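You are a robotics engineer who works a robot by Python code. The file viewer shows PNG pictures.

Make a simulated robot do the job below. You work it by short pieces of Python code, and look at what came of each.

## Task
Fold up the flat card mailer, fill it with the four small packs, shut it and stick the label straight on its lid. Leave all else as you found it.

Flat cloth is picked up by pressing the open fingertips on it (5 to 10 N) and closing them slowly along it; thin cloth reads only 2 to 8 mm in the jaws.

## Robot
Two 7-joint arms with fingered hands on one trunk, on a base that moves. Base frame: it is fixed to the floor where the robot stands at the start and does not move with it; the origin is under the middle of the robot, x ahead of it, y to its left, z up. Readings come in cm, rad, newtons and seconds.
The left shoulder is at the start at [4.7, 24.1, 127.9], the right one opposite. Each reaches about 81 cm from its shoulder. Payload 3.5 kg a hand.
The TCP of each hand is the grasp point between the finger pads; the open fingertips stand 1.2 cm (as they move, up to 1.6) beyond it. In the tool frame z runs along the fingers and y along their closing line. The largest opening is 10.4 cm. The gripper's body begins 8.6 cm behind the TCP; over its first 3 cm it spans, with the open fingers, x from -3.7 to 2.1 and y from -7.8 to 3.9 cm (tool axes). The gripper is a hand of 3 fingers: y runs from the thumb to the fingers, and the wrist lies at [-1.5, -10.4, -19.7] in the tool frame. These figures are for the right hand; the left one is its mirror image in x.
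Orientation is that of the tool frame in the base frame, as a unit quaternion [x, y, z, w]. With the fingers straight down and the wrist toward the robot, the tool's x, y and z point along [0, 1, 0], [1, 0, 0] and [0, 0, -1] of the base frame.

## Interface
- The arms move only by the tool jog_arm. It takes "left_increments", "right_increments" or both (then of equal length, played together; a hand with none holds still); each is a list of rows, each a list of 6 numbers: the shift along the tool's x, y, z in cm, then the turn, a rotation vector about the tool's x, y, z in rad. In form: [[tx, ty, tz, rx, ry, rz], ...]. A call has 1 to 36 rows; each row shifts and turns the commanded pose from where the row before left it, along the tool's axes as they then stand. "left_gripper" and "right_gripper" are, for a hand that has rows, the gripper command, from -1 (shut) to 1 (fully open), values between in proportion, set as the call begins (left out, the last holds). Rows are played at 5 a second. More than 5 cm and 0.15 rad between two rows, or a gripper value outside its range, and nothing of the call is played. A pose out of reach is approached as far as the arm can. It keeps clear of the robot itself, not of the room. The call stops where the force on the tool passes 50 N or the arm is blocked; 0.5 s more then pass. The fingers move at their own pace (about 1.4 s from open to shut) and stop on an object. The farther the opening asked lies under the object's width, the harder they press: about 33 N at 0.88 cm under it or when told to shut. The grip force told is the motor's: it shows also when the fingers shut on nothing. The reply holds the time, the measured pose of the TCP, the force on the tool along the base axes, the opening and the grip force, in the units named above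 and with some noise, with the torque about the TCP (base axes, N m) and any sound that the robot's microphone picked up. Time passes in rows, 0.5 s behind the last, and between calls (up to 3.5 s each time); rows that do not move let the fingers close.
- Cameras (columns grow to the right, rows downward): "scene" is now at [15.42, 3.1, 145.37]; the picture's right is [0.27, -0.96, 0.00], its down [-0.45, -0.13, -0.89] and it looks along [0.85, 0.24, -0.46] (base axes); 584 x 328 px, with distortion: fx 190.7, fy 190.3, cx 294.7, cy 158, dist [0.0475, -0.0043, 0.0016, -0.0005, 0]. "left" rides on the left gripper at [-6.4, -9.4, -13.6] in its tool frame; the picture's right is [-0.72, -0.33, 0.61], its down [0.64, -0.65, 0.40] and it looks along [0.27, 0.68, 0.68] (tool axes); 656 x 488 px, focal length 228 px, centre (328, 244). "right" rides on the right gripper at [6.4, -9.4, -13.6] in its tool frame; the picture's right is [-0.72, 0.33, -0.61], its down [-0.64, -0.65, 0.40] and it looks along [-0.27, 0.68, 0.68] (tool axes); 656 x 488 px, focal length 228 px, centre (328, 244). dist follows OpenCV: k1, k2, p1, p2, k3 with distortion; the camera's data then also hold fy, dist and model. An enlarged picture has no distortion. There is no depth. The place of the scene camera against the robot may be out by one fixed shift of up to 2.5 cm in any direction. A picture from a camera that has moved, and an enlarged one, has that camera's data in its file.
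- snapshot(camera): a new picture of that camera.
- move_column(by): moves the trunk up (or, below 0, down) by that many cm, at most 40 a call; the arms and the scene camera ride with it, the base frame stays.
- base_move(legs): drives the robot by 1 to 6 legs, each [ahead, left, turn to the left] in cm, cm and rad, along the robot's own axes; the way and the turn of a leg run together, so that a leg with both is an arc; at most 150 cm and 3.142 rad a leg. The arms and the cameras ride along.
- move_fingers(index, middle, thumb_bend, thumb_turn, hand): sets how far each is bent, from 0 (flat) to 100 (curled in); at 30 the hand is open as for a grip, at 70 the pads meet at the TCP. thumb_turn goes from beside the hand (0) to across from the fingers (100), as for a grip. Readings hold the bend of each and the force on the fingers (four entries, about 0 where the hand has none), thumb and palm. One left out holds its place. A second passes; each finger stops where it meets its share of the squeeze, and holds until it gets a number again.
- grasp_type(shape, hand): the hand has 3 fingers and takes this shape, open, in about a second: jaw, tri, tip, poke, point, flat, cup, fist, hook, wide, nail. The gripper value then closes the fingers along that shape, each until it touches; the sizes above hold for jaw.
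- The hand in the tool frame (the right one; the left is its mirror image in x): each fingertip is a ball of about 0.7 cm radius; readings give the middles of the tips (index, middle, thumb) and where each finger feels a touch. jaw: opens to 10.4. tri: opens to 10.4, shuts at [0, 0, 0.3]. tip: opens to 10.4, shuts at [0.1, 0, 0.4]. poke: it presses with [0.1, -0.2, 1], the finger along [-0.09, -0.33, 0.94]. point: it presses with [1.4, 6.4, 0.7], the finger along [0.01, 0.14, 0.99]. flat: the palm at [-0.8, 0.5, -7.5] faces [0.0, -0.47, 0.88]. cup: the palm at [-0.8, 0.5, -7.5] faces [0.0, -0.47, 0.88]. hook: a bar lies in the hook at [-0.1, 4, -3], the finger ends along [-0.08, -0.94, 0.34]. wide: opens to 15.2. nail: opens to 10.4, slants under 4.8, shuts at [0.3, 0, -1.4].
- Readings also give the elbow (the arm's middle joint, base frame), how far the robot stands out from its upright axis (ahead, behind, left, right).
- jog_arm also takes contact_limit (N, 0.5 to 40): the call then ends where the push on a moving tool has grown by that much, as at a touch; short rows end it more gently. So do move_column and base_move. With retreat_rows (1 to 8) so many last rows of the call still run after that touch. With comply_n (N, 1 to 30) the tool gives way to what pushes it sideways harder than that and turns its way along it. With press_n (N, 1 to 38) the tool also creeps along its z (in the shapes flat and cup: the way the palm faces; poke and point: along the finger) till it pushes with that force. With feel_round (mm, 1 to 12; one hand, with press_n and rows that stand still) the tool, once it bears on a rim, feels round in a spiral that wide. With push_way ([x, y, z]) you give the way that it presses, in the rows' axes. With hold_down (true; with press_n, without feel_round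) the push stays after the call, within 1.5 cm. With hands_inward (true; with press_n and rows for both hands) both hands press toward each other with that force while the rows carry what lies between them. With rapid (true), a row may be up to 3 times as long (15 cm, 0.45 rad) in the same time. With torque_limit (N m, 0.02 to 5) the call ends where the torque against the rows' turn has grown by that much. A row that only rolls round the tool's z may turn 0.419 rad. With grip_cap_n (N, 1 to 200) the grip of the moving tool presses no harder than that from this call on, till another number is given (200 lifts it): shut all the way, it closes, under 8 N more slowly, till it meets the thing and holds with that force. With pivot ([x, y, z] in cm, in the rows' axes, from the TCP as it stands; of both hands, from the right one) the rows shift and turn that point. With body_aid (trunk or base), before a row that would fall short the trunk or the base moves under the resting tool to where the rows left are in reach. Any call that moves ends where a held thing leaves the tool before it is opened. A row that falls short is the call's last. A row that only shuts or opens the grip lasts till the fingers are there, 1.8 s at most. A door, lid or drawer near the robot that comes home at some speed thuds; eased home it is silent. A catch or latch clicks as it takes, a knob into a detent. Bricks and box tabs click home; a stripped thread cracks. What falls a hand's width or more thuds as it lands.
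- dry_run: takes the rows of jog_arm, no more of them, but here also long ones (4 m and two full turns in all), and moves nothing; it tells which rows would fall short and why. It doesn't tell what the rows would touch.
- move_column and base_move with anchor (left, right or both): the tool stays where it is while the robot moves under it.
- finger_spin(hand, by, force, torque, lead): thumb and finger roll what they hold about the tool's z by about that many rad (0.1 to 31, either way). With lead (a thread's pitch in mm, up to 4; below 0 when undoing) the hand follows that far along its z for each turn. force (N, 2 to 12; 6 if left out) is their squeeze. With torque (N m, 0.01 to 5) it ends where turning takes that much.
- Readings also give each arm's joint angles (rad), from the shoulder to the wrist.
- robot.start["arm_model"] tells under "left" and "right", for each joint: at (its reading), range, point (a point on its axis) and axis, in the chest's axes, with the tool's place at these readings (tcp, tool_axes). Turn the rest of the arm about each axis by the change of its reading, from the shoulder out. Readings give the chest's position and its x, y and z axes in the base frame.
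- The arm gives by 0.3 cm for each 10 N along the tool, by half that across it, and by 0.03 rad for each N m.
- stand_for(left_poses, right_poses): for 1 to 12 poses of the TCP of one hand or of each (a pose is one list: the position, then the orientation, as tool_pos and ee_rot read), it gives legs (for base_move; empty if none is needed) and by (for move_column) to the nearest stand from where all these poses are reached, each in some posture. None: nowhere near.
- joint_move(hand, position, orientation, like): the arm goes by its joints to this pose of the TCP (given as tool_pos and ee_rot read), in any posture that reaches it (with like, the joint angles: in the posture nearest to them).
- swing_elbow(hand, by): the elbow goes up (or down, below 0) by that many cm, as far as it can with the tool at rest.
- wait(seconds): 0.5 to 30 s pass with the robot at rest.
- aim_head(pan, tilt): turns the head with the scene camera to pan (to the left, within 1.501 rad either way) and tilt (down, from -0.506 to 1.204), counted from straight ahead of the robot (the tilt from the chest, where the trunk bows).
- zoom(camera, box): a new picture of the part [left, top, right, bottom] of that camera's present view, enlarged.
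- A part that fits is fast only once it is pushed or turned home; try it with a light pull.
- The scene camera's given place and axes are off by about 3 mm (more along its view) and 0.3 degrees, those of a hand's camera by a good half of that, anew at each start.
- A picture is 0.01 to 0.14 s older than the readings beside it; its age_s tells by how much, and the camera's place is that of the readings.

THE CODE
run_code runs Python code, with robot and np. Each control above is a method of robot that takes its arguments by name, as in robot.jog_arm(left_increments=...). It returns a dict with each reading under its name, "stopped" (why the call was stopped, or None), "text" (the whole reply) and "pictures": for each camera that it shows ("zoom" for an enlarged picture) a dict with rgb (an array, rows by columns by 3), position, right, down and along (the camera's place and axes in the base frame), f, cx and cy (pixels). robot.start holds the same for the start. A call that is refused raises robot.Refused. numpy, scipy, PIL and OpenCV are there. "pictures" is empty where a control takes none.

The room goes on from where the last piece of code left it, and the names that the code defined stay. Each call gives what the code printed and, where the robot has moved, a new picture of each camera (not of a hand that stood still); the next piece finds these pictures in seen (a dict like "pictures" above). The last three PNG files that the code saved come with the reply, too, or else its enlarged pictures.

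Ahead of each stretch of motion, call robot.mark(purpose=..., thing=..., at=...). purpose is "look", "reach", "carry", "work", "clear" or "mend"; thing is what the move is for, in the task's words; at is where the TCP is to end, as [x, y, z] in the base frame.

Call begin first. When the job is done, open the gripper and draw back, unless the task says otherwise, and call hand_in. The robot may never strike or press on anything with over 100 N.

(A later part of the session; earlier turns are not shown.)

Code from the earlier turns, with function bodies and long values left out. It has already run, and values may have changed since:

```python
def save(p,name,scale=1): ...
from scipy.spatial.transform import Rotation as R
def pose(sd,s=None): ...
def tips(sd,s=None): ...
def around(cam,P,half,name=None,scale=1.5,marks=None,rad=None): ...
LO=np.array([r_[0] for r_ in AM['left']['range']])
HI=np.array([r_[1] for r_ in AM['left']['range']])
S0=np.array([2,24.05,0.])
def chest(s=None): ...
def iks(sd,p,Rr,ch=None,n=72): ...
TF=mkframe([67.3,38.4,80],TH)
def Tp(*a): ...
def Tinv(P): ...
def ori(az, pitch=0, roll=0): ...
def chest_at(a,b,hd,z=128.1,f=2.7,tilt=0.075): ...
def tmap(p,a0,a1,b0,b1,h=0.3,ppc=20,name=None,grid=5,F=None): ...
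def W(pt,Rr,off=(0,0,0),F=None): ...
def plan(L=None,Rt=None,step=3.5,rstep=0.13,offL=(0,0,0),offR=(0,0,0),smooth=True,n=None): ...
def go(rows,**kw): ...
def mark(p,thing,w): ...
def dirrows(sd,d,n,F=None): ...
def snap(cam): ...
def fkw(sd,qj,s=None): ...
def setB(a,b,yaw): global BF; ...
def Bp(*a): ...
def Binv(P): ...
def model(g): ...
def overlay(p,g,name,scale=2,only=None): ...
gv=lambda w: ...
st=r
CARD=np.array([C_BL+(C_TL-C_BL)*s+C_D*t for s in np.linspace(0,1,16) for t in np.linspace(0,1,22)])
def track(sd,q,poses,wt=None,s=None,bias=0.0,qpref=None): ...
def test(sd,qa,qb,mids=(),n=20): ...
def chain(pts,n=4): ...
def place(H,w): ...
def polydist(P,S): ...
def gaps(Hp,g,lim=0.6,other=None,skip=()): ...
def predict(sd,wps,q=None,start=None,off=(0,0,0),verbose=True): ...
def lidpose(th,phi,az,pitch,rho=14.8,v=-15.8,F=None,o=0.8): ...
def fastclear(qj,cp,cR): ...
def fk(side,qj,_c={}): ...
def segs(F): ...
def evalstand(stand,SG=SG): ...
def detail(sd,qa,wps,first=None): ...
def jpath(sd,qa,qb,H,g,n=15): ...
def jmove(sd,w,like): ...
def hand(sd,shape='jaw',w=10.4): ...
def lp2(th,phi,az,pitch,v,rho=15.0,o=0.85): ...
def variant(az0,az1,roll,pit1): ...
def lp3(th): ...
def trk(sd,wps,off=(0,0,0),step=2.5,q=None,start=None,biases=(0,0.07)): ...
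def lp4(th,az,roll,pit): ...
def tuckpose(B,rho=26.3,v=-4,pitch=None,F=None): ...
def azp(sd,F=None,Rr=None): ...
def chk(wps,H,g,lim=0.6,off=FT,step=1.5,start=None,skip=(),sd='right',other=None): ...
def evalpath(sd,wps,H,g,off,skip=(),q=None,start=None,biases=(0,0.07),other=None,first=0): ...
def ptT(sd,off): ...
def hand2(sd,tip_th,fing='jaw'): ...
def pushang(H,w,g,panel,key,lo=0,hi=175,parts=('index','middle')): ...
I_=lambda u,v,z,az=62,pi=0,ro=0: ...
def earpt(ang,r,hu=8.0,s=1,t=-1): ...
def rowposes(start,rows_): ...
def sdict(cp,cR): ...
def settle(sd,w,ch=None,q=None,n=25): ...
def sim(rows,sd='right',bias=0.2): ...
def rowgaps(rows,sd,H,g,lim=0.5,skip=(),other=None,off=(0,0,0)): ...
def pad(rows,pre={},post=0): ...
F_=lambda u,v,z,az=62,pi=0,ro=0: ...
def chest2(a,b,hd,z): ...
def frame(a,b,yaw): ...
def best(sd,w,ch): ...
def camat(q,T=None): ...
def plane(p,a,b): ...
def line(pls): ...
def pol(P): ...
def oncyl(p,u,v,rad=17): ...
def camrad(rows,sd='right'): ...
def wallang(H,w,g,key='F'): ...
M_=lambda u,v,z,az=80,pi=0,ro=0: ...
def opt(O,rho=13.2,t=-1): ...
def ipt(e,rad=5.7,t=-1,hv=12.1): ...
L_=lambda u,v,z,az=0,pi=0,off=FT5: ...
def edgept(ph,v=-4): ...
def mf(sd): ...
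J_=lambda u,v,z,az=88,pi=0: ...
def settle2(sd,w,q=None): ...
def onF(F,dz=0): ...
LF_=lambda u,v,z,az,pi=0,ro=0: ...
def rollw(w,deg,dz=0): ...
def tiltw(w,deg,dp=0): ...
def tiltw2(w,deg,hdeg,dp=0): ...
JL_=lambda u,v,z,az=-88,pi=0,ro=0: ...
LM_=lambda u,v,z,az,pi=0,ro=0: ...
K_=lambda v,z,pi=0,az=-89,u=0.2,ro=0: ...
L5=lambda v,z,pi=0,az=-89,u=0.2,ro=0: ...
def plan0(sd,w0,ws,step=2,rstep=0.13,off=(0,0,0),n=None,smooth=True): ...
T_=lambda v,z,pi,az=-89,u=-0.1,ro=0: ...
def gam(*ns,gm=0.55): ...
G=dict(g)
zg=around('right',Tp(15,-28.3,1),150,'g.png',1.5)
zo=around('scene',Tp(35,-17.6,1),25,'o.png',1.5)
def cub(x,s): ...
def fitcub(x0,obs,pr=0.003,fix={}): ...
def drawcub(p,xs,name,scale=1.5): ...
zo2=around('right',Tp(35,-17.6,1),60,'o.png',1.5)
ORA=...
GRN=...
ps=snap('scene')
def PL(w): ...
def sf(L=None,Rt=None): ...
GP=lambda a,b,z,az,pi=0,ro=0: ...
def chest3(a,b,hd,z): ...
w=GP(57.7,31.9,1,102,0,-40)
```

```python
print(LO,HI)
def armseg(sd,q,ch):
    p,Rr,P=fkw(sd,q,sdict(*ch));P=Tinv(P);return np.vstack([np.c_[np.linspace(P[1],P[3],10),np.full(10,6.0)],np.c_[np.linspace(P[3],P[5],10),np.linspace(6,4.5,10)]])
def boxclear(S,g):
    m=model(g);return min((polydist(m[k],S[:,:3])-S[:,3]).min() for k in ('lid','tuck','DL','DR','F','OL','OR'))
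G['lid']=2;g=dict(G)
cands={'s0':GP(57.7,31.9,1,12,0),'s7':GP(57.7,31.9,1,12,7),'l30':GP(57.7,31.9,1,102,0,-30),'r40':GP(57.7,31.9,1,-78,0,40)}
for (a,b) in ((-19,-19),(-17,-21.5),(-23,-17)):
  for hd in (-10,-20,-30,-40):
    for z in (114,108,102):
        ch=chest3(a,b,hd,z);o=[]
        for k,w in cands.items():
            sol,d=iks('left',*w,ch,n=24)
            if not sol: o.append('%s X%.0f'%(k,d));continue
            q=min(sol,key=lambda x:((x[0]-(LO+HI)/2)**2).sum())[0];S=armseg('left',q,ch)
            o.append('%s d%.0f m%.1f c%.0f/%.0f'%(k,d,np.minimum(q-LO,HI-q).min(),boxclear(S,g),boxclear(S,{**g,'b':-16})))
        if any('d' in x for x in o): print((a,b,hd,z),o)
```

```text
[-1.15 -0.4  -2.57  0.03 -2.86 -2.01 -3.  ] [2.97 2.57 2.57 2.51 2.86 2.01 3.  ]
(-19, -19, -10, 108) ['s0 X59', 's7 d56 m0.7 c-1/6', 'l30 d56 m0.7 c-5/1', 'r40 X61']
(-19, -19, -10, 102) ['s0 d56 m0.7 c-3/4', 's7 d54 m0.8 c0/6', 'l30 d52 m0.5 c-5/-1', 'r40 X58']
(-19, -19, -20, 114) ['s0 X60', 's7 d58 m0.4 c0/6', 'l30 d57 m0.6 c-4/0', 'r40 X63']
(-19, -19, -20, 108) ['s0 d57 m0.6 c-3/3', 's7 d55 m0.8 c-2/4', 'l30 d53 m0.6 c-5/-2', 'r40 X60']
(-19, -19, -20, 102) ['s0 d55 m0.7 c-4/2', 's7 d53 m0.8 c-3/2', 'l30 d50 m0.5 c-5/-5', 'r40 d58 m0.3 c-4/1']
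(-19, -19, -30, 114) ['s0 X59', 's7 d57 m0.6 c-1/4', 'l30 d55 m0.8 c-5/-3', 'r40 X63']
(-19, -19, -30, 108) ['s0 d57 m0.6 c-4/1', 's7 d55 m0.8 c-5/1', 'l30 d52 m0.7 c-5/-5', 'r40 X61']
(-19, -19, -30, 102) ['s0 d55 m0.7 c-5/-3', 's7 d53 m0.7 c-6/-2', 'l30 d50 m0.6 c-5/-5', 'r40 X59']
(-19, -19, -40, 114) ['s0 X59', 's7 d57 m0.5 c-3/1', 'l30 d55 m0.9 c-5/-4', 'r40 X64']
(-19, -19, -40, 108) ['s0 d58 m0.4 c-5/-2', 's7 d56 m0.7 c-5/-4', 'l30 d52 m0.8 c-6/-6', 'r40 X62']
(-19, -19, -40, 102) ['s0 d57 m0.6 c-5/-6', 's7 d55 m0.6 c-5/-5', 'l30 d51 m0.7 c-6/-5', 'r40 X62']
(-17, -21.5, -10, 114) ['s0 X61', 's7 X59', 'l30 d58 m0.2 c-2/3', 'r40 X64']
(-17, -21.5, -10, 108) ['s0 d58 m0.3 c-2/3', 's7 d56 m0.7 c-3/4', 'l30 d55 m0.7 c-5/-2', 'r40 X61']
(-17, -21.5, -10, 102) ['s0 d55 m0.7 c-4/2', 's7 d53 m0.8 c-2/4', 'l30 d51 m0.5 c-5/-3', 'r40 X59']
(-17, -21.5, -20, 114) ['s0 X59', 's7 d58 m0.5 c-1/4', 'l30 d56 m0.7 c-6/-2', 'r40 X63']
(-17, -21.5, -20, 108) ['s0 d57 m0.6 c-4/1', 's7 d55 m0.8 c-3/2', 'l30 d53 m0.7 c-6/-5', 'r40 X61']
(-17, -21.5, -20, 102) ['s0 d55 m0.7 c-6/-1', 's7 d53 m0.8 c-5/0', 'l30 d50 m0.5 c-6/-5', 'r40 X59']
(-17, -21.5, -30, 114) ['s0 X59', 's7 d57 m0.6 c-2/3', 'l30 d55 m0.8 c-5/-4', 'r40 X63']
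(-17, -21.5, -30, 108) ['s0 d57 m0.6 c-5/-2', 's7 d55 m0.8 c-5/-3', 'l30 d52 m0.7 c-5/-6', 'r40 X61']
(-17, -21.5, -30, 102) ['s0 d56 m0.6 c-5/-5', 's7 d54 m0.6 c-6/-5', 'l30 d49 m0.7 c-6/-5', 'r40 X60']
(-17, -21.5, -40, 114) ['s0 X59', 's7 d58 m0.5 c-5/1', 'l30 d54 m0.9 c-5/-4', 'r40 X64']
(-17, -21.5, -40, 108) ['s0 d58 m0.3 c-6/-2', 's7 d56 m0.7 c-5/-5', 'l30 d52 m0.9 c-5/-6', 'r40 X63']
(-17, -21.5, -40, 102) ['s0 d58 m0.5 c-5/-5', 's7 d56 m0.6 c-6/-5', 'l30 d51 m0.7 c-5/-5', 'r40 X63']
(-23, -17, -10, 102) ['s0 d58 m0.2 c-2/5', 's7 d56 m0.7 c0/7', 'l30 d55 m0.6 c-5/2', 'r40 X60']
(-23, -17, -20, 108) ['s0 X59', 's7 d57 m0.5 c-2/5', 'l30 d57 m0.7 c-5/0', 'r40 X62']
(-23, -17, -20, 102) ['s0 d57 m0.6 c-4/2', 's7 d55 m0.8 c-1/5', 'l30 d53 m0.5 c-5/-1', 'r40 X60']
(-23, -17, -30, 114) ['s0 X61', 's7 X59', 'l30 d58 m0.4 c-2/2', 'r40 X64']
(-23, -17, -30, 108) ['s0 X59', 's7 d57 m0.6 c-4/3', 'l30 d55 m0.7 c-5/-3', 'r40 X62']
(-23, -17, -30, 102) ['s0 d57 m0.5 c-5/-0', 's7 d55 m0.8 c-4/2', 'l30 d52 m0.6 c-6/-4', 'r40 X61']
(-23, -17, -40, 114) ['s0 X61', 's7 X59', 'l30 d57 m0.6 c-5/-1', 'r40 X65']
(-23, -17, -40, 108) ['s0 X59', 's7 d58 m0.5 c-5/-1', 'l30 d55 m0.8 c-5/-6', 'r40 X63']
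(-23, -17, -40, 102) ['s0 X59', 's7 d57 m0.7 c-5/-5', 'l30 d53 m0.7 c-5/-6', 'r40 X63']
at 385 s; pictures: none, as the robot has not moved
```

```python
gp={**g,'DL':57,'DR':57,'tuck':50,'lid':4}
w=GP(57.7,31.9,1,12,7)
for (a,b,hd,z) in ((-19,-19,-10,108),(-19,-19,-12,106),(-19,-19,-5,104),(-19,-19,0,102),(-19,-19,-20,114),(-19,-19,-18,111),(-21,-17.5,-12,106),(-18,-18,-10,108)):
    ch=chest3(a,b,hd,z);sol,d=iks('left',*w,ch,n=36)
    if not sol: print((a,b,hd,z),'X',d);continue
    q=min(sol,key=lambda x:((x[0]-(LO+HI)/2)**2).sum())[0];S=armseg('left',q,ch)
    print((a,b,hd,z),'d%.1f'%d,'sh',S[0,:3].round(0),'elb',S[9,:3].round(0),[round(boxclear(S,x),1) for x in (g,gp,{**g,'b':-13},{**gp,'b':-13},{**g,'b':-18})])
z1=around('scene',Bp(8.3,11.3,7.7),14,'a.png',1.5);z2=around('scene',Bp(8.3,-11.3,7.7),14,'b.png',1.5);gam('a.png','b.png')
```

```text
(-19, -19, -10, 108) d56.4 sh [-4.  3. 27.] elb [20. 19. 17.] [np.float64(-1.6), np.float64(-1.4), np.float64(3.1), np.float64(3.4), np.float64(7.3)]
(-19, -19, -12, 106) d55.1 sh [-2.  2. 25.] elb [19. 21. 14.] [np.float64(-0.7), np.float64(-1.5), np.float64(3.5), np.float64(2.8), np.float64(7.3)]
(-19, -19, -5, 104) d55.4 sh [-3.  4. 23.] elb [20. 21. 13.] [np.float64(-0.2), np.float64(-0.5), np.float64(4.4), np.float64(4.1), np.float64(8.4)]
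(-19, -19, 0, 102) d55.6 sh [-4.  5. 21.] elb [20. 21. 12.] [np.float64(0.1), np.float64(0.1), np.float64(4.8), np.float64(4.9), np.float64(9.0)]
(-19, -19, -20, 114) d57.8 sh [-2.  1. 34.] elb [21. 17. 23.] [np.float64(0.0), np.float64(0.7), np.float64(3.6), np.float64(5.0), np.float64(7.4)]
(-19, -19, -18, 111) d56.6 sh [-2.  1. 31.] elb [20. 18. 19.] [np.float64(-1.9), np.float64(-0.6), np.float64(2.7), np.float64(3.4), np.float64(6.8)]
(-21, -17.5, -12, 106) d56.1 sh [-4.  3. 25.] elb [20. 20. 15.] [np.float64(-0.9), np.float64(-1.1), np.float64(3.8), np.float64(3.7), np.float64(7.9)]
(-18, -18, -10, 108) d55.1 sh [-3.  4. 27.] elb [19. 21. 15.] [np.float64(0.0), np.float64(-0.4), np.float64(4.5), np.float64(4.2), np.float64(8.5)]
at 388 s; pictures: a.png, b.png
```

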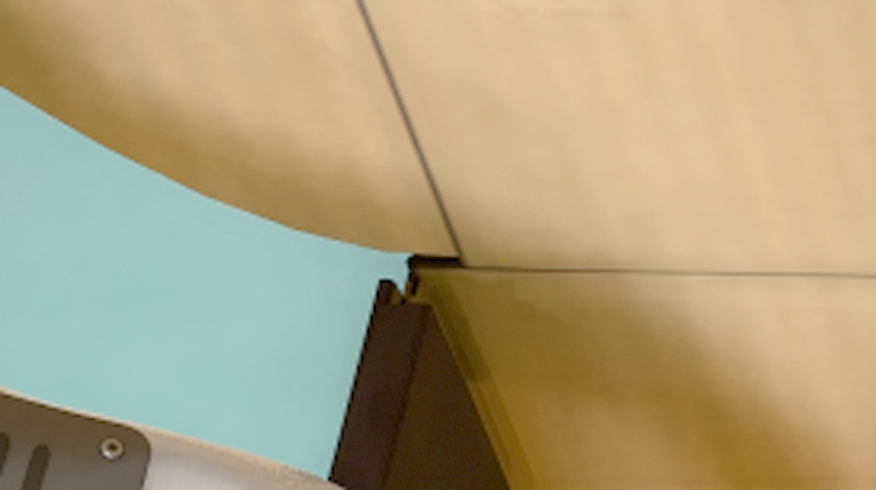

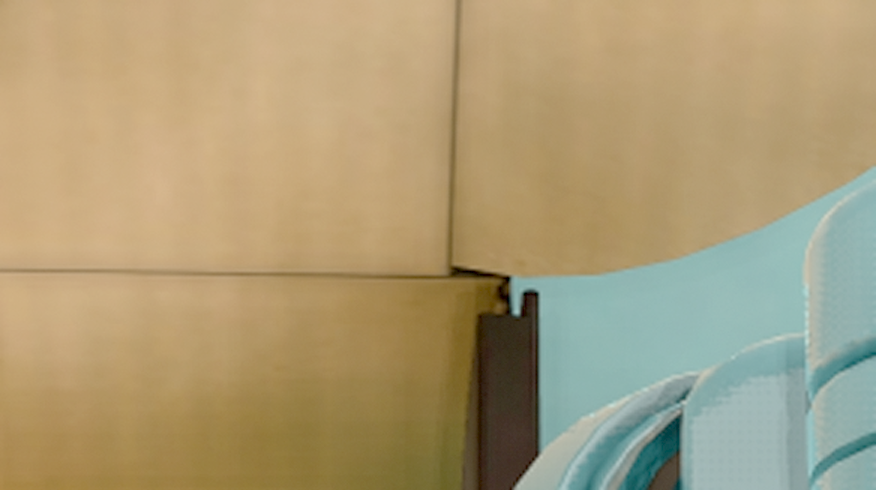

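```python
def jaw(sd,w): return hand(sd,'jaw',w)
def posechk(sd,w,ch,g,H,q=None,lim=1.5,skip=('base',)):
    q,c,m,e,E=settle(sd,w,ch,q);S=armseg(sd,q,ch)
    return 'd%.0f card%s m%.2f e%.1f box%.1f'%(iks(sd,*w,ch,n=4)[1],c,m,e,boxclear(S,g)),E,[x for x in gaps(place(H,w),g,lim,skip=skip) if x[1]!='table']
GB=lambda u,v,z,az,pi=0,ro=0:W([u,v,z],ori(az,pi,ro),[0,0,0.35],BF)
wg=GP(15.56,-28.1,0.85,53.5);wo=GP(35.9,-17.3,0.8,55);wpg=GB(2.5,-5.2,1.15,0);wpo=GB(-3.2,-4.8,1.1,90)
for st_ in ((-24.5,-21.7,3.7,134),(-19,-19,3.7,134),(-19,-19,3.7,130),(-19,-19,10,134),(-19,-19,3.7,126),(-19,-19,-5,126)):
    ch=chest3(*st_);print(st_)
    for nm,w,wd in (('green',wg,6.5),('orange',wo,9),('pg',wpg,5.5),('po',wpo,7.9)):
        print('   ',nm,posechk('right',w,ch,g,jaw('right',wd)))
```

```text
(-24.5, -21.7, 3.7, 134)
    green ('d45 card6.4 m0.89 e0.0 box11.0', array([ -8., -57.,  28.]), [])
    orange ('d63 card43.7 m0.00 e114.0 box49.0', array([-46., -34.,  46.]), [])
    pg ('d50 card28.5 m0.07 e0.0 box9.1', array([-17., -34.,  26.]), [('index', 'B', 1.1), ('middle', 'B', 0.4), ('middle', 'lid', 1.1)])
    po ('d49 card14.8 m0.52 e0.0 box5.1', array([ -5., -46.,  27.]), [('thumb', 'FR', 1.2), ('thumb', 'SR', 1.2), ('thumb', 'IR', 0.8)])
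(-19, -19, 3.7, 134)
    green ('d41 card6.1 m0.75 e0.0 box11.0', array([ -6., -58.,  29.]), [])
    orange ('d58 card11.6 m0.20 e0.0 box4.1', array([  8., -35.,  35.]), [])
    pg ('d46 card28.5 m0.16 e0.0 box9.1', array([-17., -34.,  25.]), [('index', 'B', 1.1), ('middle', 'B', 0.4), ('middle', 'lid', 1.1)])
    po ('d45 card11.8 m0.69 e0.0 box5.1', array([ -1., -48.,  27.]), [('thumb', 'FR', 1.2), ('thumb', 'SR', 1.2), ('thumb', 'IR', 0.8)])
(-19, -19, 3.7, 130)
    green ('d38 card5.8 m0.58 e0.0 box11.0', array([ -6., -60.,  26.]), [])
    orange ('d55 card7.5 m0.37 e0.0 box3.4', array([  7., -39.,  27.]), [])
    pg ('d43 card28.0 m0.18 e0.0 box9.0', array([-17., -34.,  21.]), [('index', 'B', 1.1), ('middle', 'B', 0.4), ('middle', 'lid', 1.1)])
    po ('d42 card9.7 m0.73 e0.0 box5.1', array([  1., -49.,  24.]), [('thumb', 'FR', 1.2), ('thumb', 'SR', 1.2), ('thumb', 'IR', 0.8)])
(-19, -19, 10, 134)
    green ('d40 card5.9 m0.68 e0.0 box11.0', array([ -4., -59.,  30.]), [])
    orange ('d56 card8.0 m0.43 e0.0 box3.9', array([  8., -38.,  30.]), [])
    pg ('d45 card27.8 m0.19 e0.0 box9.1', array([-17., -35.,  25.]), [('index', 'B', 1.1), ('middle', 'B', 0.4), ('middle', 'lid', 1.1)])
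    po ('d43 card9.9 m0.79 e0.0 box5.1', array([  2., -49.,  27.]), [('thumb', 'FR', 1.2), ('thumb', 'SR', 1.2), ('thumb', 'IR', 0.8)])
(-19, -19, 3.7, 126)
    green ('d34 card5.6 m0.43 e0.0 box11.0', array([ -5., -61.,  23.]), [])
    orange ('d53 card5.1 m0.48 e0.0 box3.9', array([  8., -42.,  23.]), [])
    pg ('d40 card27.5 m0.19 e0.0 box8.5', array([-17., -35.,  17.]), [('index', 'B', 1.1), ('middle', 'B', 0.4), ('middle', 'lid', 1.1)])
    po ('d39 card7.5 m0.62 e0.0 box5.1', array([  2., -50.,  20.]), [('thumb', 'FR', 1.2), ('thumb', 'SR', 1.2), ('thumb', 'IR', 0.8)])
(-19, -19, -5, 126)
    green ('d37 card6.0 m0.54 e0.0 box11.0', array([ -7., -59.,  21.]), [])
    orange ('d56 card8.7 m0.20 e0.0 box2.7', array([  6., -38.,  26.]), [])
    pg ('d42 card28.5 m0.14 e0.0 box8.6', array([-18., -33.,  17.]), [('index', 'B', 1.1), ('middle', 'B', 0.4), ('middle', 'lid', 1.1)])
    po ('d41 card10.0 m0.62 e0.0 box5.1', array([ -1., -49.,  20.]), [('thumb', 'FR', 1.2), ('thumb', 'SR', 1.2), ('thumb', 'IR', 0.8)])
at 388 s; pictures: none, as the robot has not moved
```

```python
for st_ in ((-24.5,-21.7,3.7,134),(-19,-19,3.7,132)):
    ch=chest3(*st_);print(st_)
    for ro in (-15,-22):
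        print('   green',ro,posechk('right',GP(15.56,-28.1,0.9,53.5,0,ro),ch,g,jaw('right',6.5)))
        print('   pg',ro,posechk('right',GB(2.5,-5.2,1.15,0,0,ro),ch,g,jaw('right',5.5)))
for st_ in ((-19,-19,3.7,132),(-18,-19,3.7,134),(-18,-19,8,134),(-18,-18,8,136)):
    ch=chest3(*st_);print(st_)
    for az,pi,ro in ((55,0,0),(55,4,0),(55,4,-6),(55,0,-10),(-35,4,0),(-35,4,20)):
        print('   orange',az,pi,ro,posechk('right',GP(35.9,-17.3,0.8,az,pi,ro),ch,g,jaw('right',9),lim=3))
```

```text
(-24.5, -21.7, 3.7, 134)
   green -15 ('d43 card11.4 m0.81 e0.0 box11.5', array([-12., -55.,  26.]), [])
   pg -15 ('d53 card29.4 m0.00 e0.0 box8.8', array([-14., -32.,  28.]), [('index', 'B', 1.1), ('middle', 'B', 0.4), ('middle', 'lid', 1.1)])
   green -22 ('d43 card13.6 m0.75 e0.0 box12.3', array([-14., -54.,  25.]), [])
   pg -22 ('d55 card27.9 m0.00 e1.2 box7.6', array([-11., -31.,  29.]), [('index', 'B', 1.1), ('middle', 'B', 0.4), ('middle', 'lid', 1.1)])
(-19, -19, 3.7, 132)
   green -15 ('d38 card11.0 m0.59 e0.0 box11.5', array([-10., -56.,  25.]), [])
   pg -15 ('d48 card28.8 m0.11 e0.0 box8.8', array([-14., -32.,  24.]), [('index', 'B', 1.1), ('middle', 'B', 0.4), ('middle', 'lid', 1.1)])
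   green -22 ('d38 card13.3 m0.59 e0.0 box12.3', array([-12., -55.,  24.]), [])
   pg -22 ('d50 card28.6 m0.07 e0.0 box8.2', array([-13., -31.,  24.]), [('index', 'B', 1.1), ('middle', 'B', 0.4), ('middle', 'lid', 1.1)])
(-19, -19, 3.7, 132)
   orange 55 0 0 ('d57 card9.2 m0.29 e0.0 box3.4', array([  7., -37.,  30.]), [('cam', 'DR', 3.0)])
   orange 55 4 0 ('d56 card8.1 m0.34 e0.0 box3.5', array([  6., -38.,  29.]), [('cam', 'DR', 2.6)])
   orange 55 4 -6 ('d55 card7.7 m0.40 e0.0 box2.6', array([  5., -40.,  28.]), [('cam', 'lid', 2.6), ('cam', 'DR', 1.3)])
   orange 55 0 -10 ('d55 card8.8 m0.37 e0.0 box1.5', array([  5., -39.,  29.]), [('cam', 'lid', 1.4), ('cam', 'DR', 0.9)])
   orange -35 4 0 ('d59 card37.9 m0.00 e89.6 box42.5', array([-41., -35.,  42.]), [('wrist', 'lid', 1.4), ('wrist', 'tuck', 1.7)])
   orange -35 4 20 ('d55 card18.7 m0.07 e0.0 box-4.1', array([ -1., -31.,  27.]), [('wrist', 'lid', -2.7), ('wrist', 'tuck', -0.2), ('wrist', 'DR', -2.7)])
(-18, -19, 3.7, 134)
   orange 55 0 0 ('d57 card10.2 m0.26 e0.0 box3.7', array([  7., -36.,  32.]), [('cam', 'DR', 3.0)])
   orange 55 4 0 ('d57 card8.9 m0.30 e0.0 box3.7', array([  7., -37.,  31.]), [('cam', 'DR', 2.6)])
   orange 55 4 -6 ('d56 card8.2 m0.37 e0.0 box2.6', array([  6., -39.,  30.]), [('cam', 'lid', 2.6), ('cam', 'DR', 1.3)])
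   orange 55 0 -10 ('d56 card9.4 m0.35 e0.0 box1.7', array([  6., -38.,  30.]), [('cam', 'lid', 1.4), ('cam', 'DR', 0.9)])
   orange -35 4 0 ('d60 card15.1 m0.00 e26.6 box6.8', array([ 13., -31.,  43.]), [('wrist', 'lid', 1.4), ('wrist', 'tuck', 1.7)])
   orange -35 4 20 ('d56 card18.1 m0.08 e0.0 box-4.2', array([ -0., -31.,  29.]), [('wrist', 'lid', -2.7), ('wrist', 'tuck', -0.2), ('wrist', 'DR', -2.7)])
(-18, -19, 8, 134)
   orange 55 0 0 ('d56 card7.8 m0.41 e0.0 box3.9', array([  8., -38.,  30.]), [('cam', 'DR', 3.0)])
   orange 55 4 0 ('d55 card7.0 m0.45 e0.0 box4.1', array([  7., -40.,  30.]), [('cam', 'DR', 2.6)])
   orange 55 4 -6 ('d54 card6.5 m0.50 e0.0 box3.0', array([  7., -41.,  29.]), [('cam', 'lid', 2.6), ('cam', 'DR', 1.3)])
   orange 55 0 -10 ('d54 card7.5 m0.47 e0.0 box1.9', array([  6., -40.,  29.]), [('cam', 'lid', 1.4), ('cam', 'DR', 0.9)])
   orange -35 4 0 ('d58 card20.3 m0.01 e0.1 box-4.4', array([  8., -27.,  36.]), [('wrist', 'lid', 1.4), ('wrist', 'tuck', 1.7)])
   orange -35 4 20 ('d54 card18.3 m0.11 e0.0 box-4.1', array([ -1., -31.,  28.]), [('wrist', 'lid', -2.7), ('wrist', 'tuck', -0.2), ('wrist', 'DR', -2.7)])
(-18, -18, 8, 136)
   orange 55 0 0 ('d57 card10.3 m0.35 e0.0 box3.9', array([  8., -36.,  33.]), [('cam', 'DR', 3.0)])
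   orange 55 4 0 ('d57 card9.0 m0.39 e0.0 box3.9', array([  7., -37.,  32.]), [('cam', 'DR', 2.6)])
   orange 55 4 -6 ('d56 card8.2 m0.46 e0.0 box2.8', array([  6., -39.,  31.]), [('cam', 'lid', 2.6), ('cam', 'DR', 1.3)])
   orange 55 0 -10 ('d55 card9.2 m0.44 e0.0 box1.9', array([  6., -38.,  31.]), [('cam', 'lid', 1.4), ('cam', 'DR', 0.9)])
   orange -35 4 0 ('d59 card39.3 m0.00 e102.2 box42.4', array([-39., -31.,  48.]), [('wrist', 'lid', 1.4), ('wrist', 'tuck', 1.7)])
   orange -35 4 20 ('d56 card18.2 m0.14 e0.0 box-4.2', array([  0., -31.,  30.]), [('wrist', 'lid', -2.7), ('wrist', 'tuck', -0.2), ('wrist', 'DR', -2.7)])
at 388 s; pictures: none, as the robot has not moved
```

```python
def chk(rows,sd,H,g,lim=1.0,skip=('base',),other=None,q=None,w0=None,ch=None,extra=6):
    ps=rowposes(w0 or pose(sd),rows[sd+'_increments']);ch=ch or chest();s=sdict(*ch);o=[]
    q=np.array(st[sd+'_joint angles']) if q is None else q
    for b in (0.05,0.2):
        Q=track(sd,q,ps+[ps[-1]]*extra,s=s,bias=b)
        err=max(np.linalg.norm(fkw(sd,x,s)[0]-p[0]) for x,p in zip(Q,ps))
        o.append((min(fastclear(x,*ch) for x in Q) if sd=='right' else 99,min(boxclear(armseg(sd,x,ch),g) for x in Q),np.minimum(Q-LO,HI-Q).min(),-err))
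    o=np.min(o,0);print(sd,'rows',len(ps),'card %.1f armbox %.1f margin %.2f err %.1f'%tuple(o),'end',Q[-1].round(2),Tinv(fkw(sd,Q[-1],s)[2][3]).round(0))
    for i,w in enumerate(ps):
        x=gaps(place(H,w),g,lim,other,skip)
        if x: print('  ',i,Tinv(w[0]).round(1),x)
    return o
print(Tinv(pose('right')[0]),azp('right',TF))
hov=GP(14.6,-28.2,5.0,54,0,-15)
ws=[GP(9.6,-17.8,8.0,84,-5,-8),GP(9.8,-21,11.0,76,0,-12),GP(11.3,-27,10.2,62,0,-15),hov]
rows=plan(Rt=ws,step=3.2);o=chk(rows,'right',jaw('right',9.5),g,1.2,other=place(jaw('left',1.3),pose('left')));camrad(rows)
rows2=plan0('right',hov,[GP(15.56,-28.1,0.95,53.5,0,-15)],step=1.5);chk(rows2,'right',jaw('right',7),g,1.2,w0=hov)
```

```text
[  9.86 -16.86   2.05] (np.float64(86.4), np.float64(-6.2), np.float64(-5.8))
right rows 8 card 10.6 armbox 8.1 margin 0.46 err -0.0 end [ 0.27  0.48 -0.92  1.83  0.17 -0.94  0.06] [-11. -57.  27.]
cam radius min 23.2, z min 17.5
right rows 3 card 9.4 armbox 11.5 margin 0.74 err -0.0 end [ 0.28  0.44 -0.96  1.65  0.14 -0.8   0.07] [-11. -56.  27.]
   2 [ 15.5 -28.    1.3] [('thumb', 'table', 0.4), ('index', 'table', 0.1), ('middle', 'table', 0.5)]
at 388 s; pictures: none, as the robot has not moved
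```

```python
mark('reach','green pack (hose plugs)',GP(15.56,-28.1,0.95,53.5,0,-15))
r=go({'right_increments':rows['right_increments'][:4]})
rows=plan(Rt=ws[2:],step=3.0);o=chk(rows,'right',jaw('right',8),g,1.0)
if o[0]>8:
    r=go(rows,right_gripper=gv(7.0),grip_cap_n=200)
    zg2=around('right',Tp(15.56,-28.1,1),110);drawcub(zg2,[GRN],'r.png')
    zs=around('scene',Tp(15.56,-28.1,1),35);drawcub(zs,[GRN],'s.png')
```

```text
t 390.7 stopped: None
  + left_touch [[-0.61, 1.32, 0.16], [1.0, 1.34, 0.23], [-0.12, 0.36, 0.06]]
  + right joints allow a turn about the tool's z of [1.92, -0.698]
  right T [  9.88 -21.67  10.33] F [-0.  -0.5  0.6] w 10.18 g 0.2 jaw [31.0, 30.0, 30.0, 97.0] ff [0.0, 0.1, 0.1, 0.0, 0.0, 0.0]
     tips [[10.92, -16.0, 9.54], [12.54, -16.4, 9.86], [8.36, -27.36, 10.42]] elb [  5. -57.  39.] q [ 1.07  0.52 -1.82  1.96  0.42 -0.85  0.53]
right rows 4 card 10.8 armbox 13.1 margin 0.44 err -0.0 end [ 0.28  0.5  -0.96  1.84  0.16 -0.94  0.09] [-10. -57.  28.]
t 392.6 stopped: None
  + left_touch [[-0.6, 1.3, 0.26], [0.96, 1.23, 0.17], [-0.11, 0.32, 0.11]]
  + right joints allow a turn about the tool's z of [2.269, -0.698]
  right T [ 14.6  -28.39   5.59] F [ 0.1 -0.4 -1.3] w 7.05 g 0.1 jaw [43.0, 43.0, 43.0, 99.0] ff [0.1, 0.1, 0.0, 0.0, 0.1, 0.0]
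     tips [[16.76, -24.7, 5.08], [18.08, -25.63, 5.49], [12.06, -31.96, 5.36]] elb [  1. -60.  36.] q [ 0.88  0.62 -1.72  1.84  0.11 -0.87  0.8 ]
at 393 s; pictures: scene, right, r.png, s.png
```

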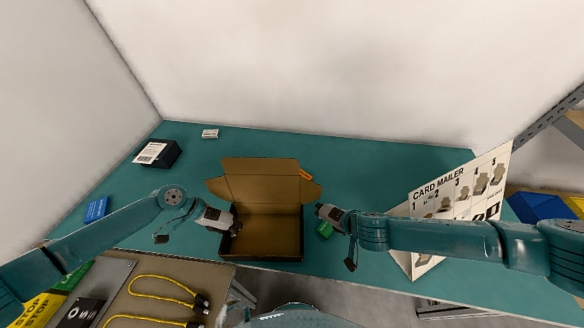

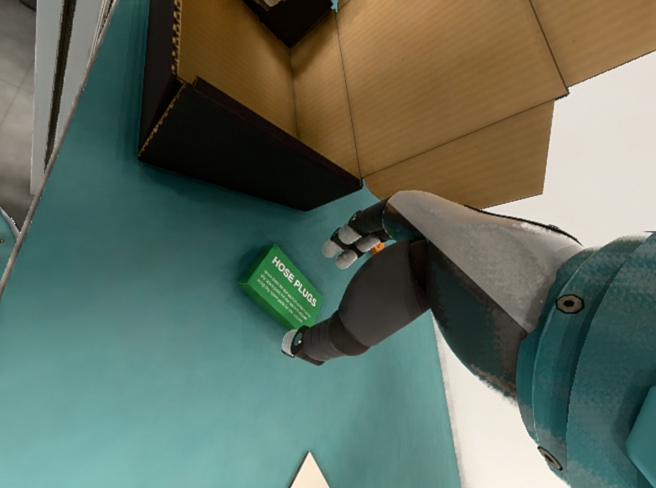

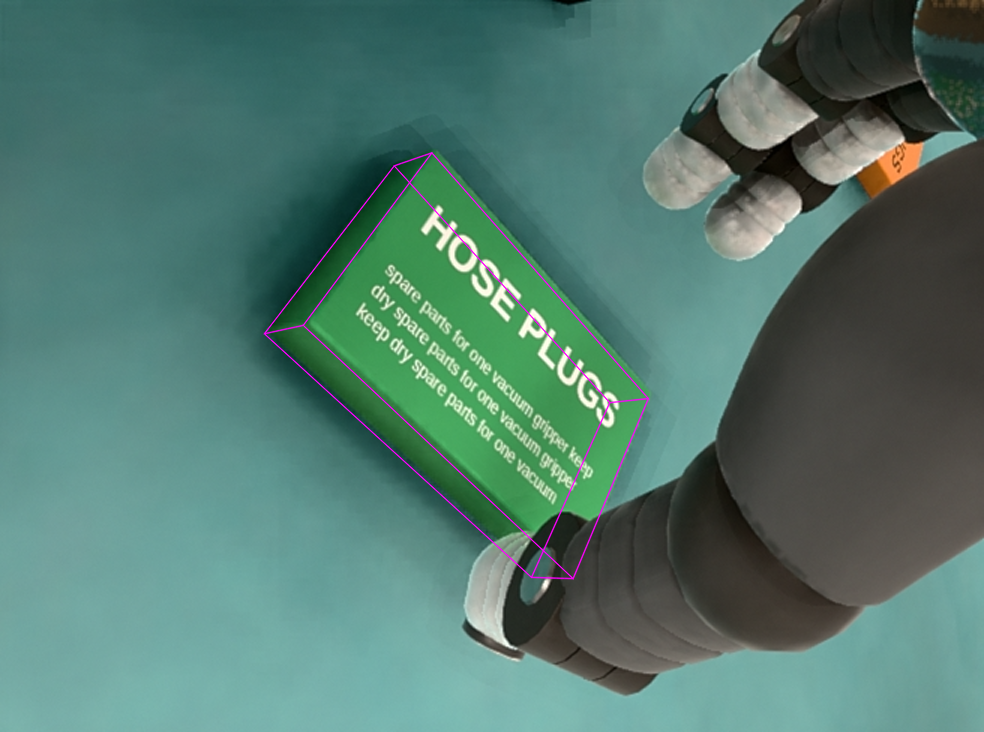

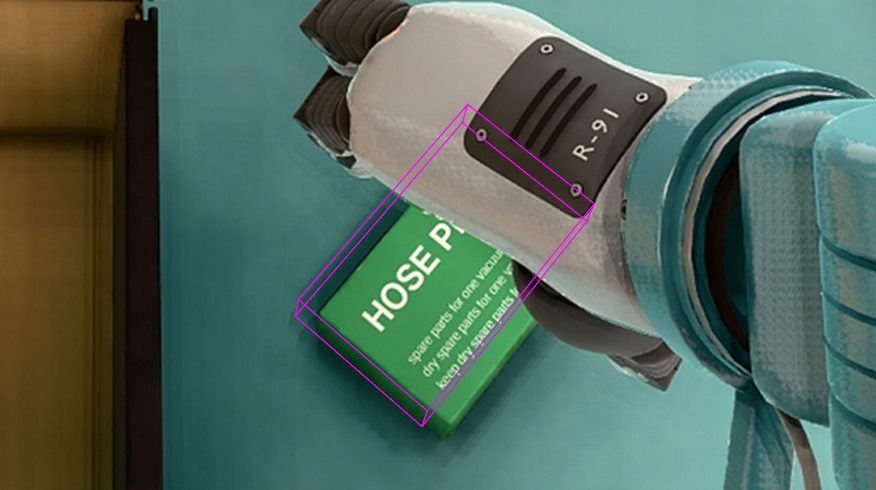

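```python
print('card now',fastclear(np.array(st['right_joint angles']),*chest()))
wg=GP(15.6,-28.1,0.92,53.5,0,-14)
rows=plan(Rt=[GP(15.4,-28.15,2.4,53.5,0,-14),wg],step=1.5);o=chk(rows,'right',jaw('right',7),g,0.0)
if o[0]>8:
    r=go(rows)
    r=go({'right_increments':[[0]*6]*4},right_gripper=gv(3.7),grip_cap_n=14)
    print('card now',fastclear(np.array(st['right_joint angles']),*chest()))
    zg2=around('right',Tp(15.56,-28.1,1),90);drawcub(zg2,[GRN],'r.png')
```

```text
card now 10.599680994661876
right rows 3 card 9.1 armbox 11.4 margin 0.74 err -0.0 end [ 0.29  0.44 -0.96  1.65  0.17 -0.8   0.07] [-10. -56.  27.]
t 393.5 stopped: None
  + left_touch [[-0.6, 1.41, 0.22], [1.0, 1.3, 0.23], [-0.09, 0.37, 0.06]]
  + right_touch [[0.93, 4.37, 1.26], None, None]
  + right joints allow a turn about the tool's z of [1.92, -0.698]
  right T [ 15.47 -27.8    1.25] F [-1.8  0.3  3.8] w 7.0 g 0.1 jaw [44.0, 43.0, 43.0, 99.0] ff [3.9, 0.0, 0.1, 0.0, 0.1, 0.1]
     tips [[17.58, -24.17, 0.69], [18.94, -25.03, 1.15], [12.93, -31.37, 1.0]] elb [  1. -58.  34.] q [ 0.82  0.56 -1.71  1.65  0.07 -0.74  0.81]
t 395.6 stopped: None
  + left_mean force [-1.06, 5.65, 20.06]
  + left_touch [[-0.57, 1.32, 0.17], [0.97, 1.34, 0.28], [-0.12, 0.3, 0.16]]
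  + right_mean force [0.98, 0.59, 3.6]
  + right_touch [[0.84, 2.45, 0.78], [-1.1, 2.23, 0.42], [0.03, -2.33, 0.24]]
  + right joints allow a turn about the tool's z of [1.92, -0.698]
  right T [ 15.51 -27.78   1.29] F [1.3 1.5 3.2] w 3.89 g 7.6 jaw [55.0, 55.0, 55.0, 100.0] ff [7.5, 4.9, 0.0, 0.0, 8.5, 0.1]
     tips [[16.67, -25.28, 0.7], [17.98, -26.36, 1.18], [13.82, -30.09, 0.97]] elb [  0. -58.  34.] q [ 0.81  0.56 -1.7   1.65  0.07 -0.73  0.81]
card now 9.036165758393647
at 396 s; pictures: scene, right, r.png
```

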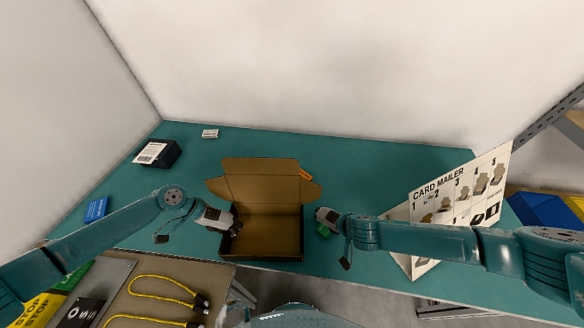

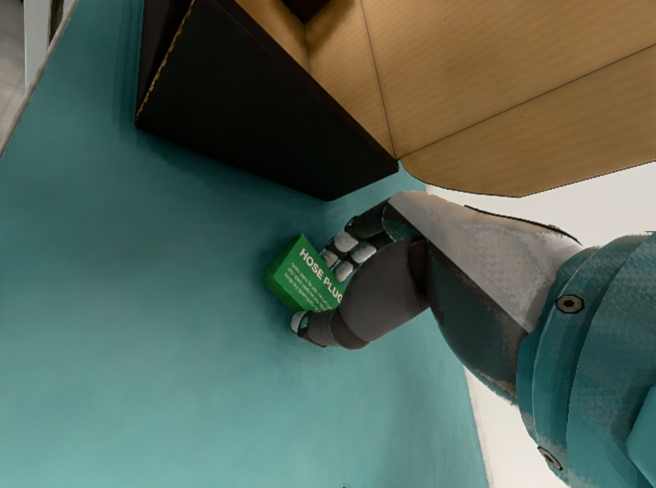

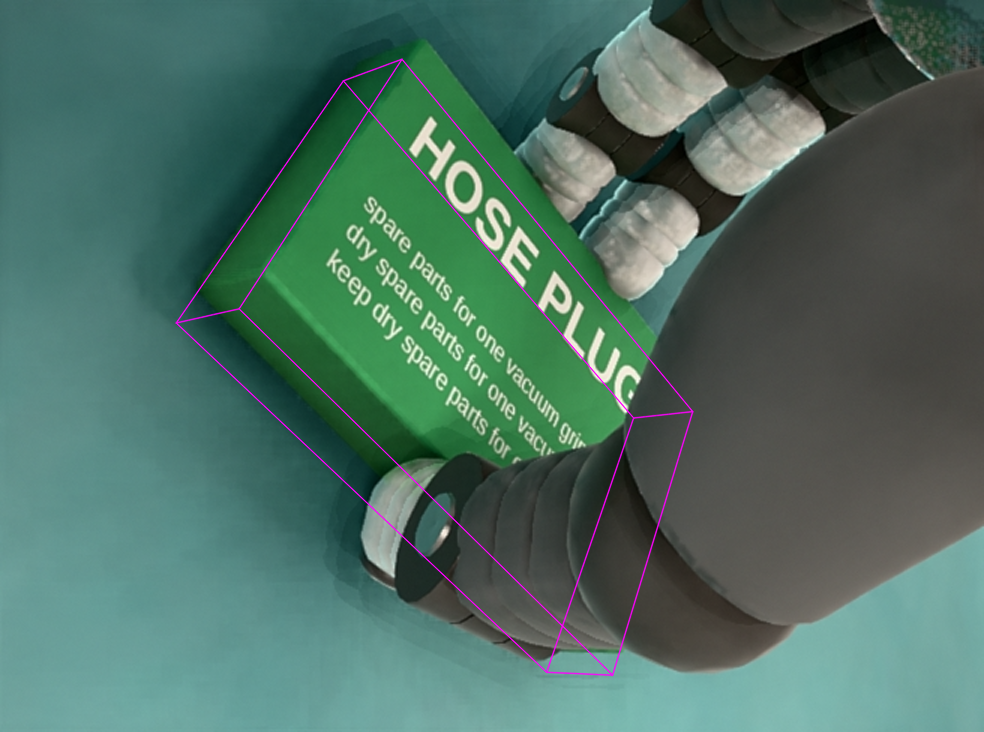

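```python
g2={**g,'a':g['a']+2.5,'b':g['b']-9}
ws=[GP(15.0,-28.0,3.5,52,0,-14),GP(13.0,-27,8.5,42,0,-14),GP(12.4,-24.5,10.8,24,0,-14),GP(13.6,-22,10.8,8,0,-14)]
rowsR=plan(Rt=ws,step=2.4,rstep=0.1);n=len(rowsR['right_increments'])
o=chk(rowsR,'right',jaw('right',4.5),g,1.2);chk(rowsR,'right',jaw('right',4.5),g2,1.2,skip=('base','OR','IR','SR','FR','BR'));camrad(rowsR)
pL,RL=pose('left');d=TF[1].apply([2.5,-9,0]);up=np.array([0,0,0.62])
rowsL=plan(L=[(pL+up,RL),(pL+up+0.12*d,RL),(pL+up+0.88*d,RL),(pL+up+d,RL)],n=9,smooth=False)
rowsL={'left_increments':dirrows('left',[0,0,0.62],1)+[x for k in (0.06,0.12,0.16,0.16,0.16,0.16,0.12,0.06) for x in dirrows('left',[2.5*k,-9*k,0],1)]}
chk(rowsL,'left',jaw('left',1.3),g2,-5)
rows=pad({**rowsR,**rowsL},pre={'left':4},post=1);print(n,len(rows['left_increments']))
wpg=W([2.4,-5.2,1.2],ori(0,0,-14),[0,0,0.35],frame(g2['a'],g2['b'],g2['yaw']))
chk(plan0('right',ws[-1],[wpg],step=2),'right',jaw('right',4.5),g2,0.8,w0=ws[-1])
```

```text
right rows 10 card 9.9 armbox 12.0 margin 0.29 err -0.0 end [ 0.11 -0.11 -0.76  1.77 -0.6  -1.49  0.52] [-16. -40.  24.]
   8 [ 13.  -22.8  11.1] [('middle', 'DR', 1.0)]
   9 [ 13.6 -21.9  11.1] [('middle', 'DR', 0.4)]
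right rows 10 card 9.9 armbox 11.3 margin 0.29 err -0.0 end [ 0.11 -0.11 -0.76  1.77 -0.6  -1.49  0.52] [-16. -40.  24.]
cam radius min 23.0, z min 15.8
left rows 9 card 99.0 armbox 5.3 margin 0.92 err -0.0 end [ 0.37  0.6  -0.74  1.52  1.27 -1.07 -1.18] [-13.  18.  30.]
10 14
right rows 5 card 15.5 armbox 8.9 margin 0.25 err -0.0 end [ 0.14 -0.15 -0.73  1.36 -0.66 -1.2   0.75] [-15. -39.  25.]
   4 [ 15.2 -21.2   1.5] [('thumb', 'table', 0.6), ('index', 'table', 0.4), ('middle', 'table', 0.7), ('middle', 'B', 0.8)]
at 396 s; pictures: none, as the robot has not moved
```

```python
ws=[GP(15.0,-28.0,3.5,52,0,-14),GP(12.8,-27,8.5,42,0,-14),GP(11.9,-24.8,10.8,24,0,-14),GP(12.8,-22,10.8,8,0,-14)]
rowsR=plan(Rt=ws,step=2.4,rstep=0.1)
rows=pad({**rowsR,**rowsL},pre={'left':4},post=0)
mark('carry','green pack (hose plugs)',wpg)
r=go(rows);print(mf('left'))
z=around('scene',Tp(g2['a'],g2['b'],4),95);overlay(z,g2,'s.png',1.6)
zr=snap('right');overlay(zr,g2,'r.png',1.5)
```

```text
t 398.7 stopped: None
  + left_touch [[-0.66, 1.31, 0.21], [0.98, 1.25, 0.13], [-0.16, 0.31, 0.07]]
  + right_touch [[0.53, 2.21, 0.44], [-1.05, 2.08, 0.38], [0.01, -2.42, 0.27]]
  + left joints allow a turn about the tool's z of [2.618, -1.92]
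  + right joints allow a turn about the tool's z of [0.524, -3.316]
  right T [ 12.8  -21.93  11.18] F [-0.3 -0.3  0.5] w 3.89 g 5.6 jaw [55.0, 55.0, 54.0, 100.0] ff [2.9, 3.8, 0.0, 0.1, 6.8, 0.0]
     tips [[15.38, -21.01, 10.55], [15.53, -22.7, 11.05], [9.95, -22.32, 10.96]] elb [  0. -48.  31.] q [ 0.73  0.21 -1.48  1.8   0.02 -1.74  1.27]
  left T [11.13 -3.96  2.79] F [-0.4  2.5  6.5] w 1.28 g 33.5 jaw [64.0, 63.0, 72.0, 100.0] ff [18.6, 7.1, 0.0, 0.0, 27.9, 0.0]
     tips [[10.71, -5.59, 2.48], [12.24, -5.67, 2.58], [11.12, -3.8, 2.64]] elb [-12.  19.  31.] q [ 0.43  0.64 -0.87  1.5   1.33 -0.99 -1.15]
[-0.13  2.55  6.5 ]
at 399 s; pictures: scene, right, left, s.png, r.png
```

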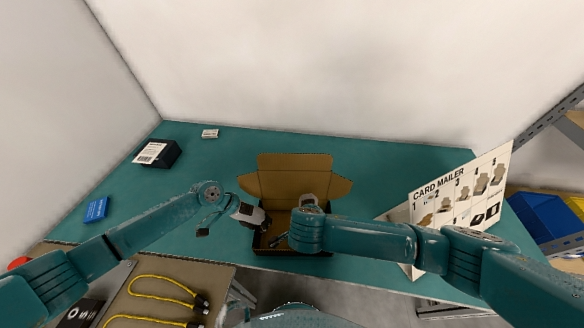

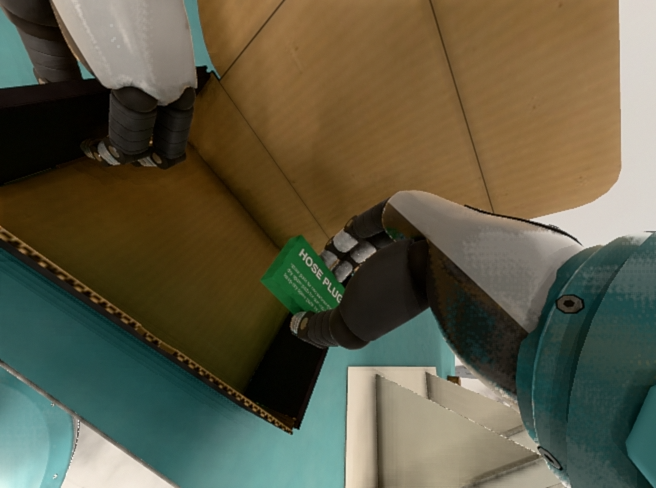

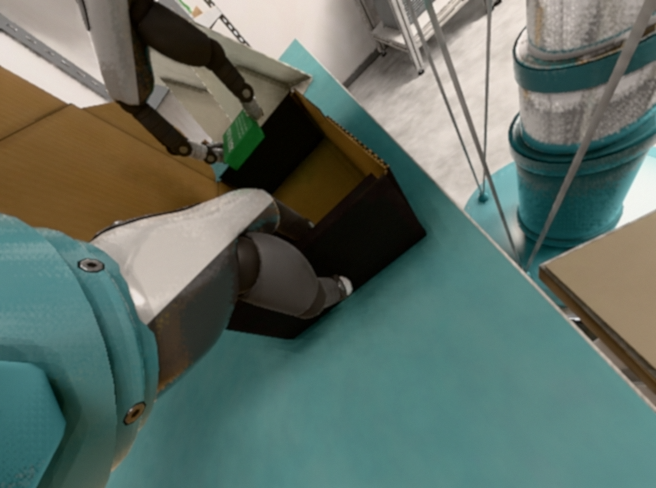

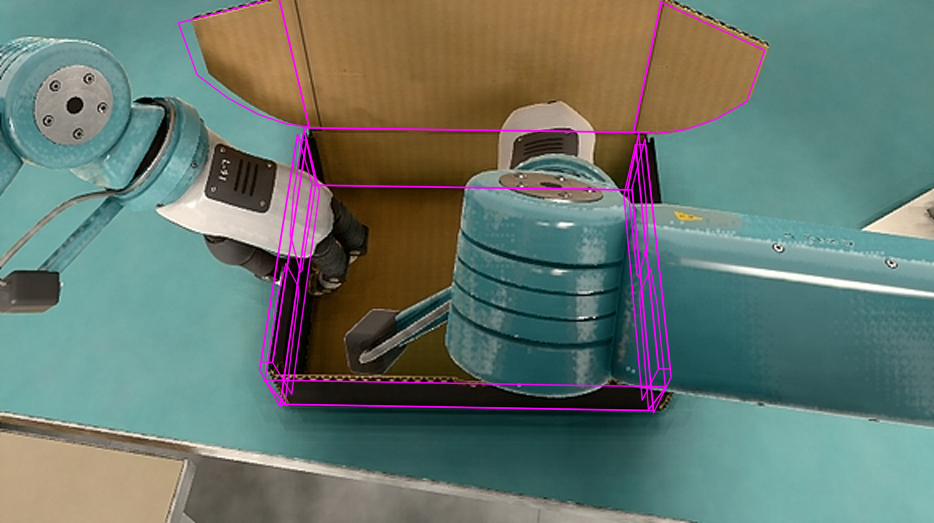

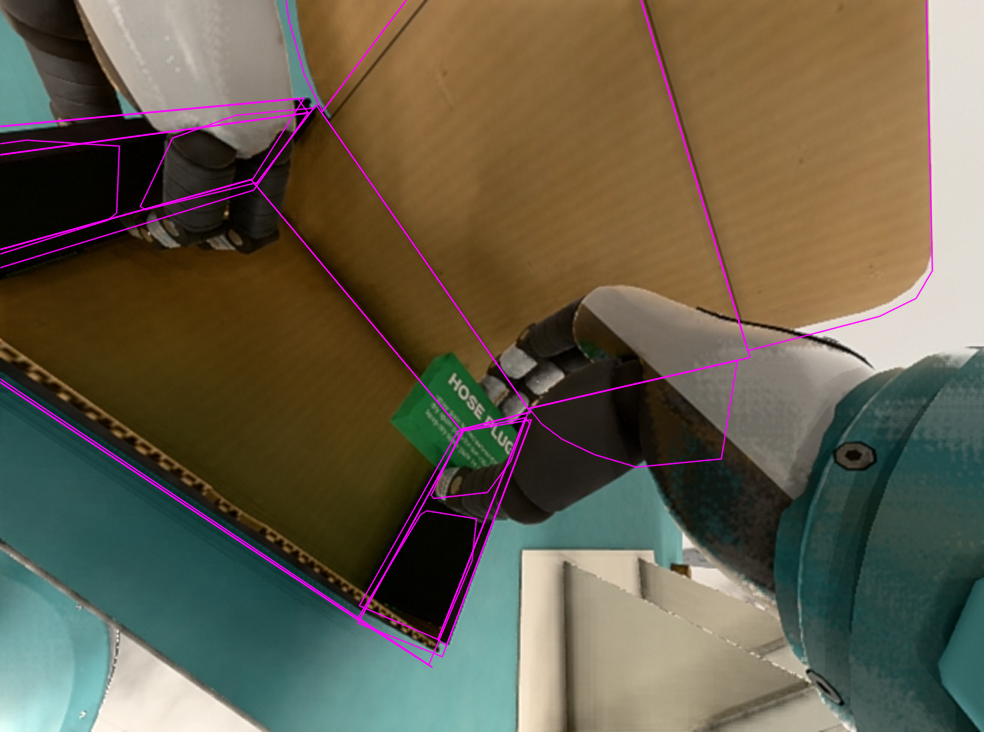

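```python
g={**g2,'F':87};G=dict(g);setB(g['a'],g['b'],g['yaw'])
ws=[GB(2.3,-5.1,7.5,0,0,-14),GB(2.6,-5.1,2.0,0,0,-14)]
rows=plan(Rt=ws,step=2.4);o=chk(rows,'right',jaw('right',4.5),g,0.5)
r=go(rows)
r=go({'right_increments':dirrows('right',[0,0,-1.2],3)},contact_limit=2.5);print(Binv(tips('right')).round(2))
mark('clear','green pack (hose plugs)',Bp(1,-5,12))
r=go({'right_increments':[[0]*6]*2},right_gripper=gv(5.4),grip_cap_n=200)
zr=around('right',Bp(2.6,-5.1,1),110,'r.png')
zl=around('left',Tp(-9,7,1),90,'l.png')
zs=around('scene',Tp(-9,12,1),55,'s.png')
```

```text
right rows 5 card 14.6 armbox 9.7 margin 0.26 err -0.0 end [ 0.15 -0.14 -0.74  1.4  -0.65 -1.24  0.74] [-14. -39.  25.]
t 401.0 stopped: None
  + left_touch [[-0.56, 1.29, 0.3], [0.96, 1.33, 0.21], [-0.15, 0.41, 0.06]]
  + right_touch [[0.57, 2.08, 0.36], [-1.13, 2.07, 0.45], [0.02, -2.39, 0.35]]
  + right joints allow a turn about the tool's z of [0.698, -2.269]
  right T [ 15.31 -21.04   2.09] F [ 0.2  0.5 -0.2] w 3.85 g 4.8 jaw [55.0, 56.0, 54.0, 100.0] ff [2.3, 4.2, 0.0, 0.0, 6.8, 0.0]
     tips [[17.87, -20.28, 1.63], [18.02, -21.92, 1.97], [12.43, -21.4, 1.82]] elb [ -1. -45.  29.] q [ 0.67  0.11 -1.51  1.39 -0.05 -1.44  1.35]
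t 402.1 stopped: stopped in row 3 (right hand): the force on the tool changed by as much as was asked; the commanded pose now lies on the row's line, as far along as the tool got
  + left_touch [[-0.56, 1.26, 0.32], [1.02, 1.3, 0.2], [-0.04, 0.42, 0.08]]
  + right_touch [[0.7, 2.24, 0.43], [-1.09, 2.09, 0.34], [-0.03, -2.35, 0.28]]
  + right joints allow a turn about the tool's z of [0.698, -2.269]
  + stopped in row 3 (right hand) the force on the tool changed by as much as was asked; the commanded pose now lies on the row's line, as far along as the tool got
  right T [ 15.33 -20.99   1.68] F [-1.   0.4  0.4] w 4.01 g 9.2 jaw [55.0, 56.0, 55.0, 100.0] ff [4.5, 5.3, 0.0, 0.1, 8.8, 0.0]
     tips [[17.88, -20.22, 1.22], [18.03, -21.86, 1.56], [12.44, -21.35, 1.41]] elb [ -2. -45.  29.] q [ 0.66  0.1  -1.51  1.37 -0.06 -1.43  1.35]
[[ 5.18 -4.43  1.22]
 [ 5.18 -6.08  1.56]
 [-0.34 -5.04  1.41]]
t 403.8 stopped: None
  + left_mean force [0.46, -0.48, 0.72]
  + left_touch [[-0.53, 1.29, 0.21], [0.99, 1.22, 0.26], [-0.12, 0.4, 0.05]]
  + right_mean force [-0.55, 0.47, 0.27]
  + right_touch [None, [-1.02, 6.43, -3.58], None]
  + right joints allow a turn about the tool's z of [0.698, -2.269]
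  right T [ 15.35 -21.     1.68] F [-0.1 -0.   0.1] w 5.56 g 0.1 jaw [49.0, 48.0, 49.0, 100.0] ff [0.1, 0.3, 0.0, 0.0, 0.0, 0.1]
     tips [[18.67, -20.23, 1.14], [19.05, -21.75, 1.61], [11.93, -21.41, 1.28]] elb [ -2. -45.  29.] q [ 0.66  0.1  -1.51  1.37 -0.06 -1.43  1.35]
at 404 s; pictures: scene, right, r.png, l.png, s.png
```

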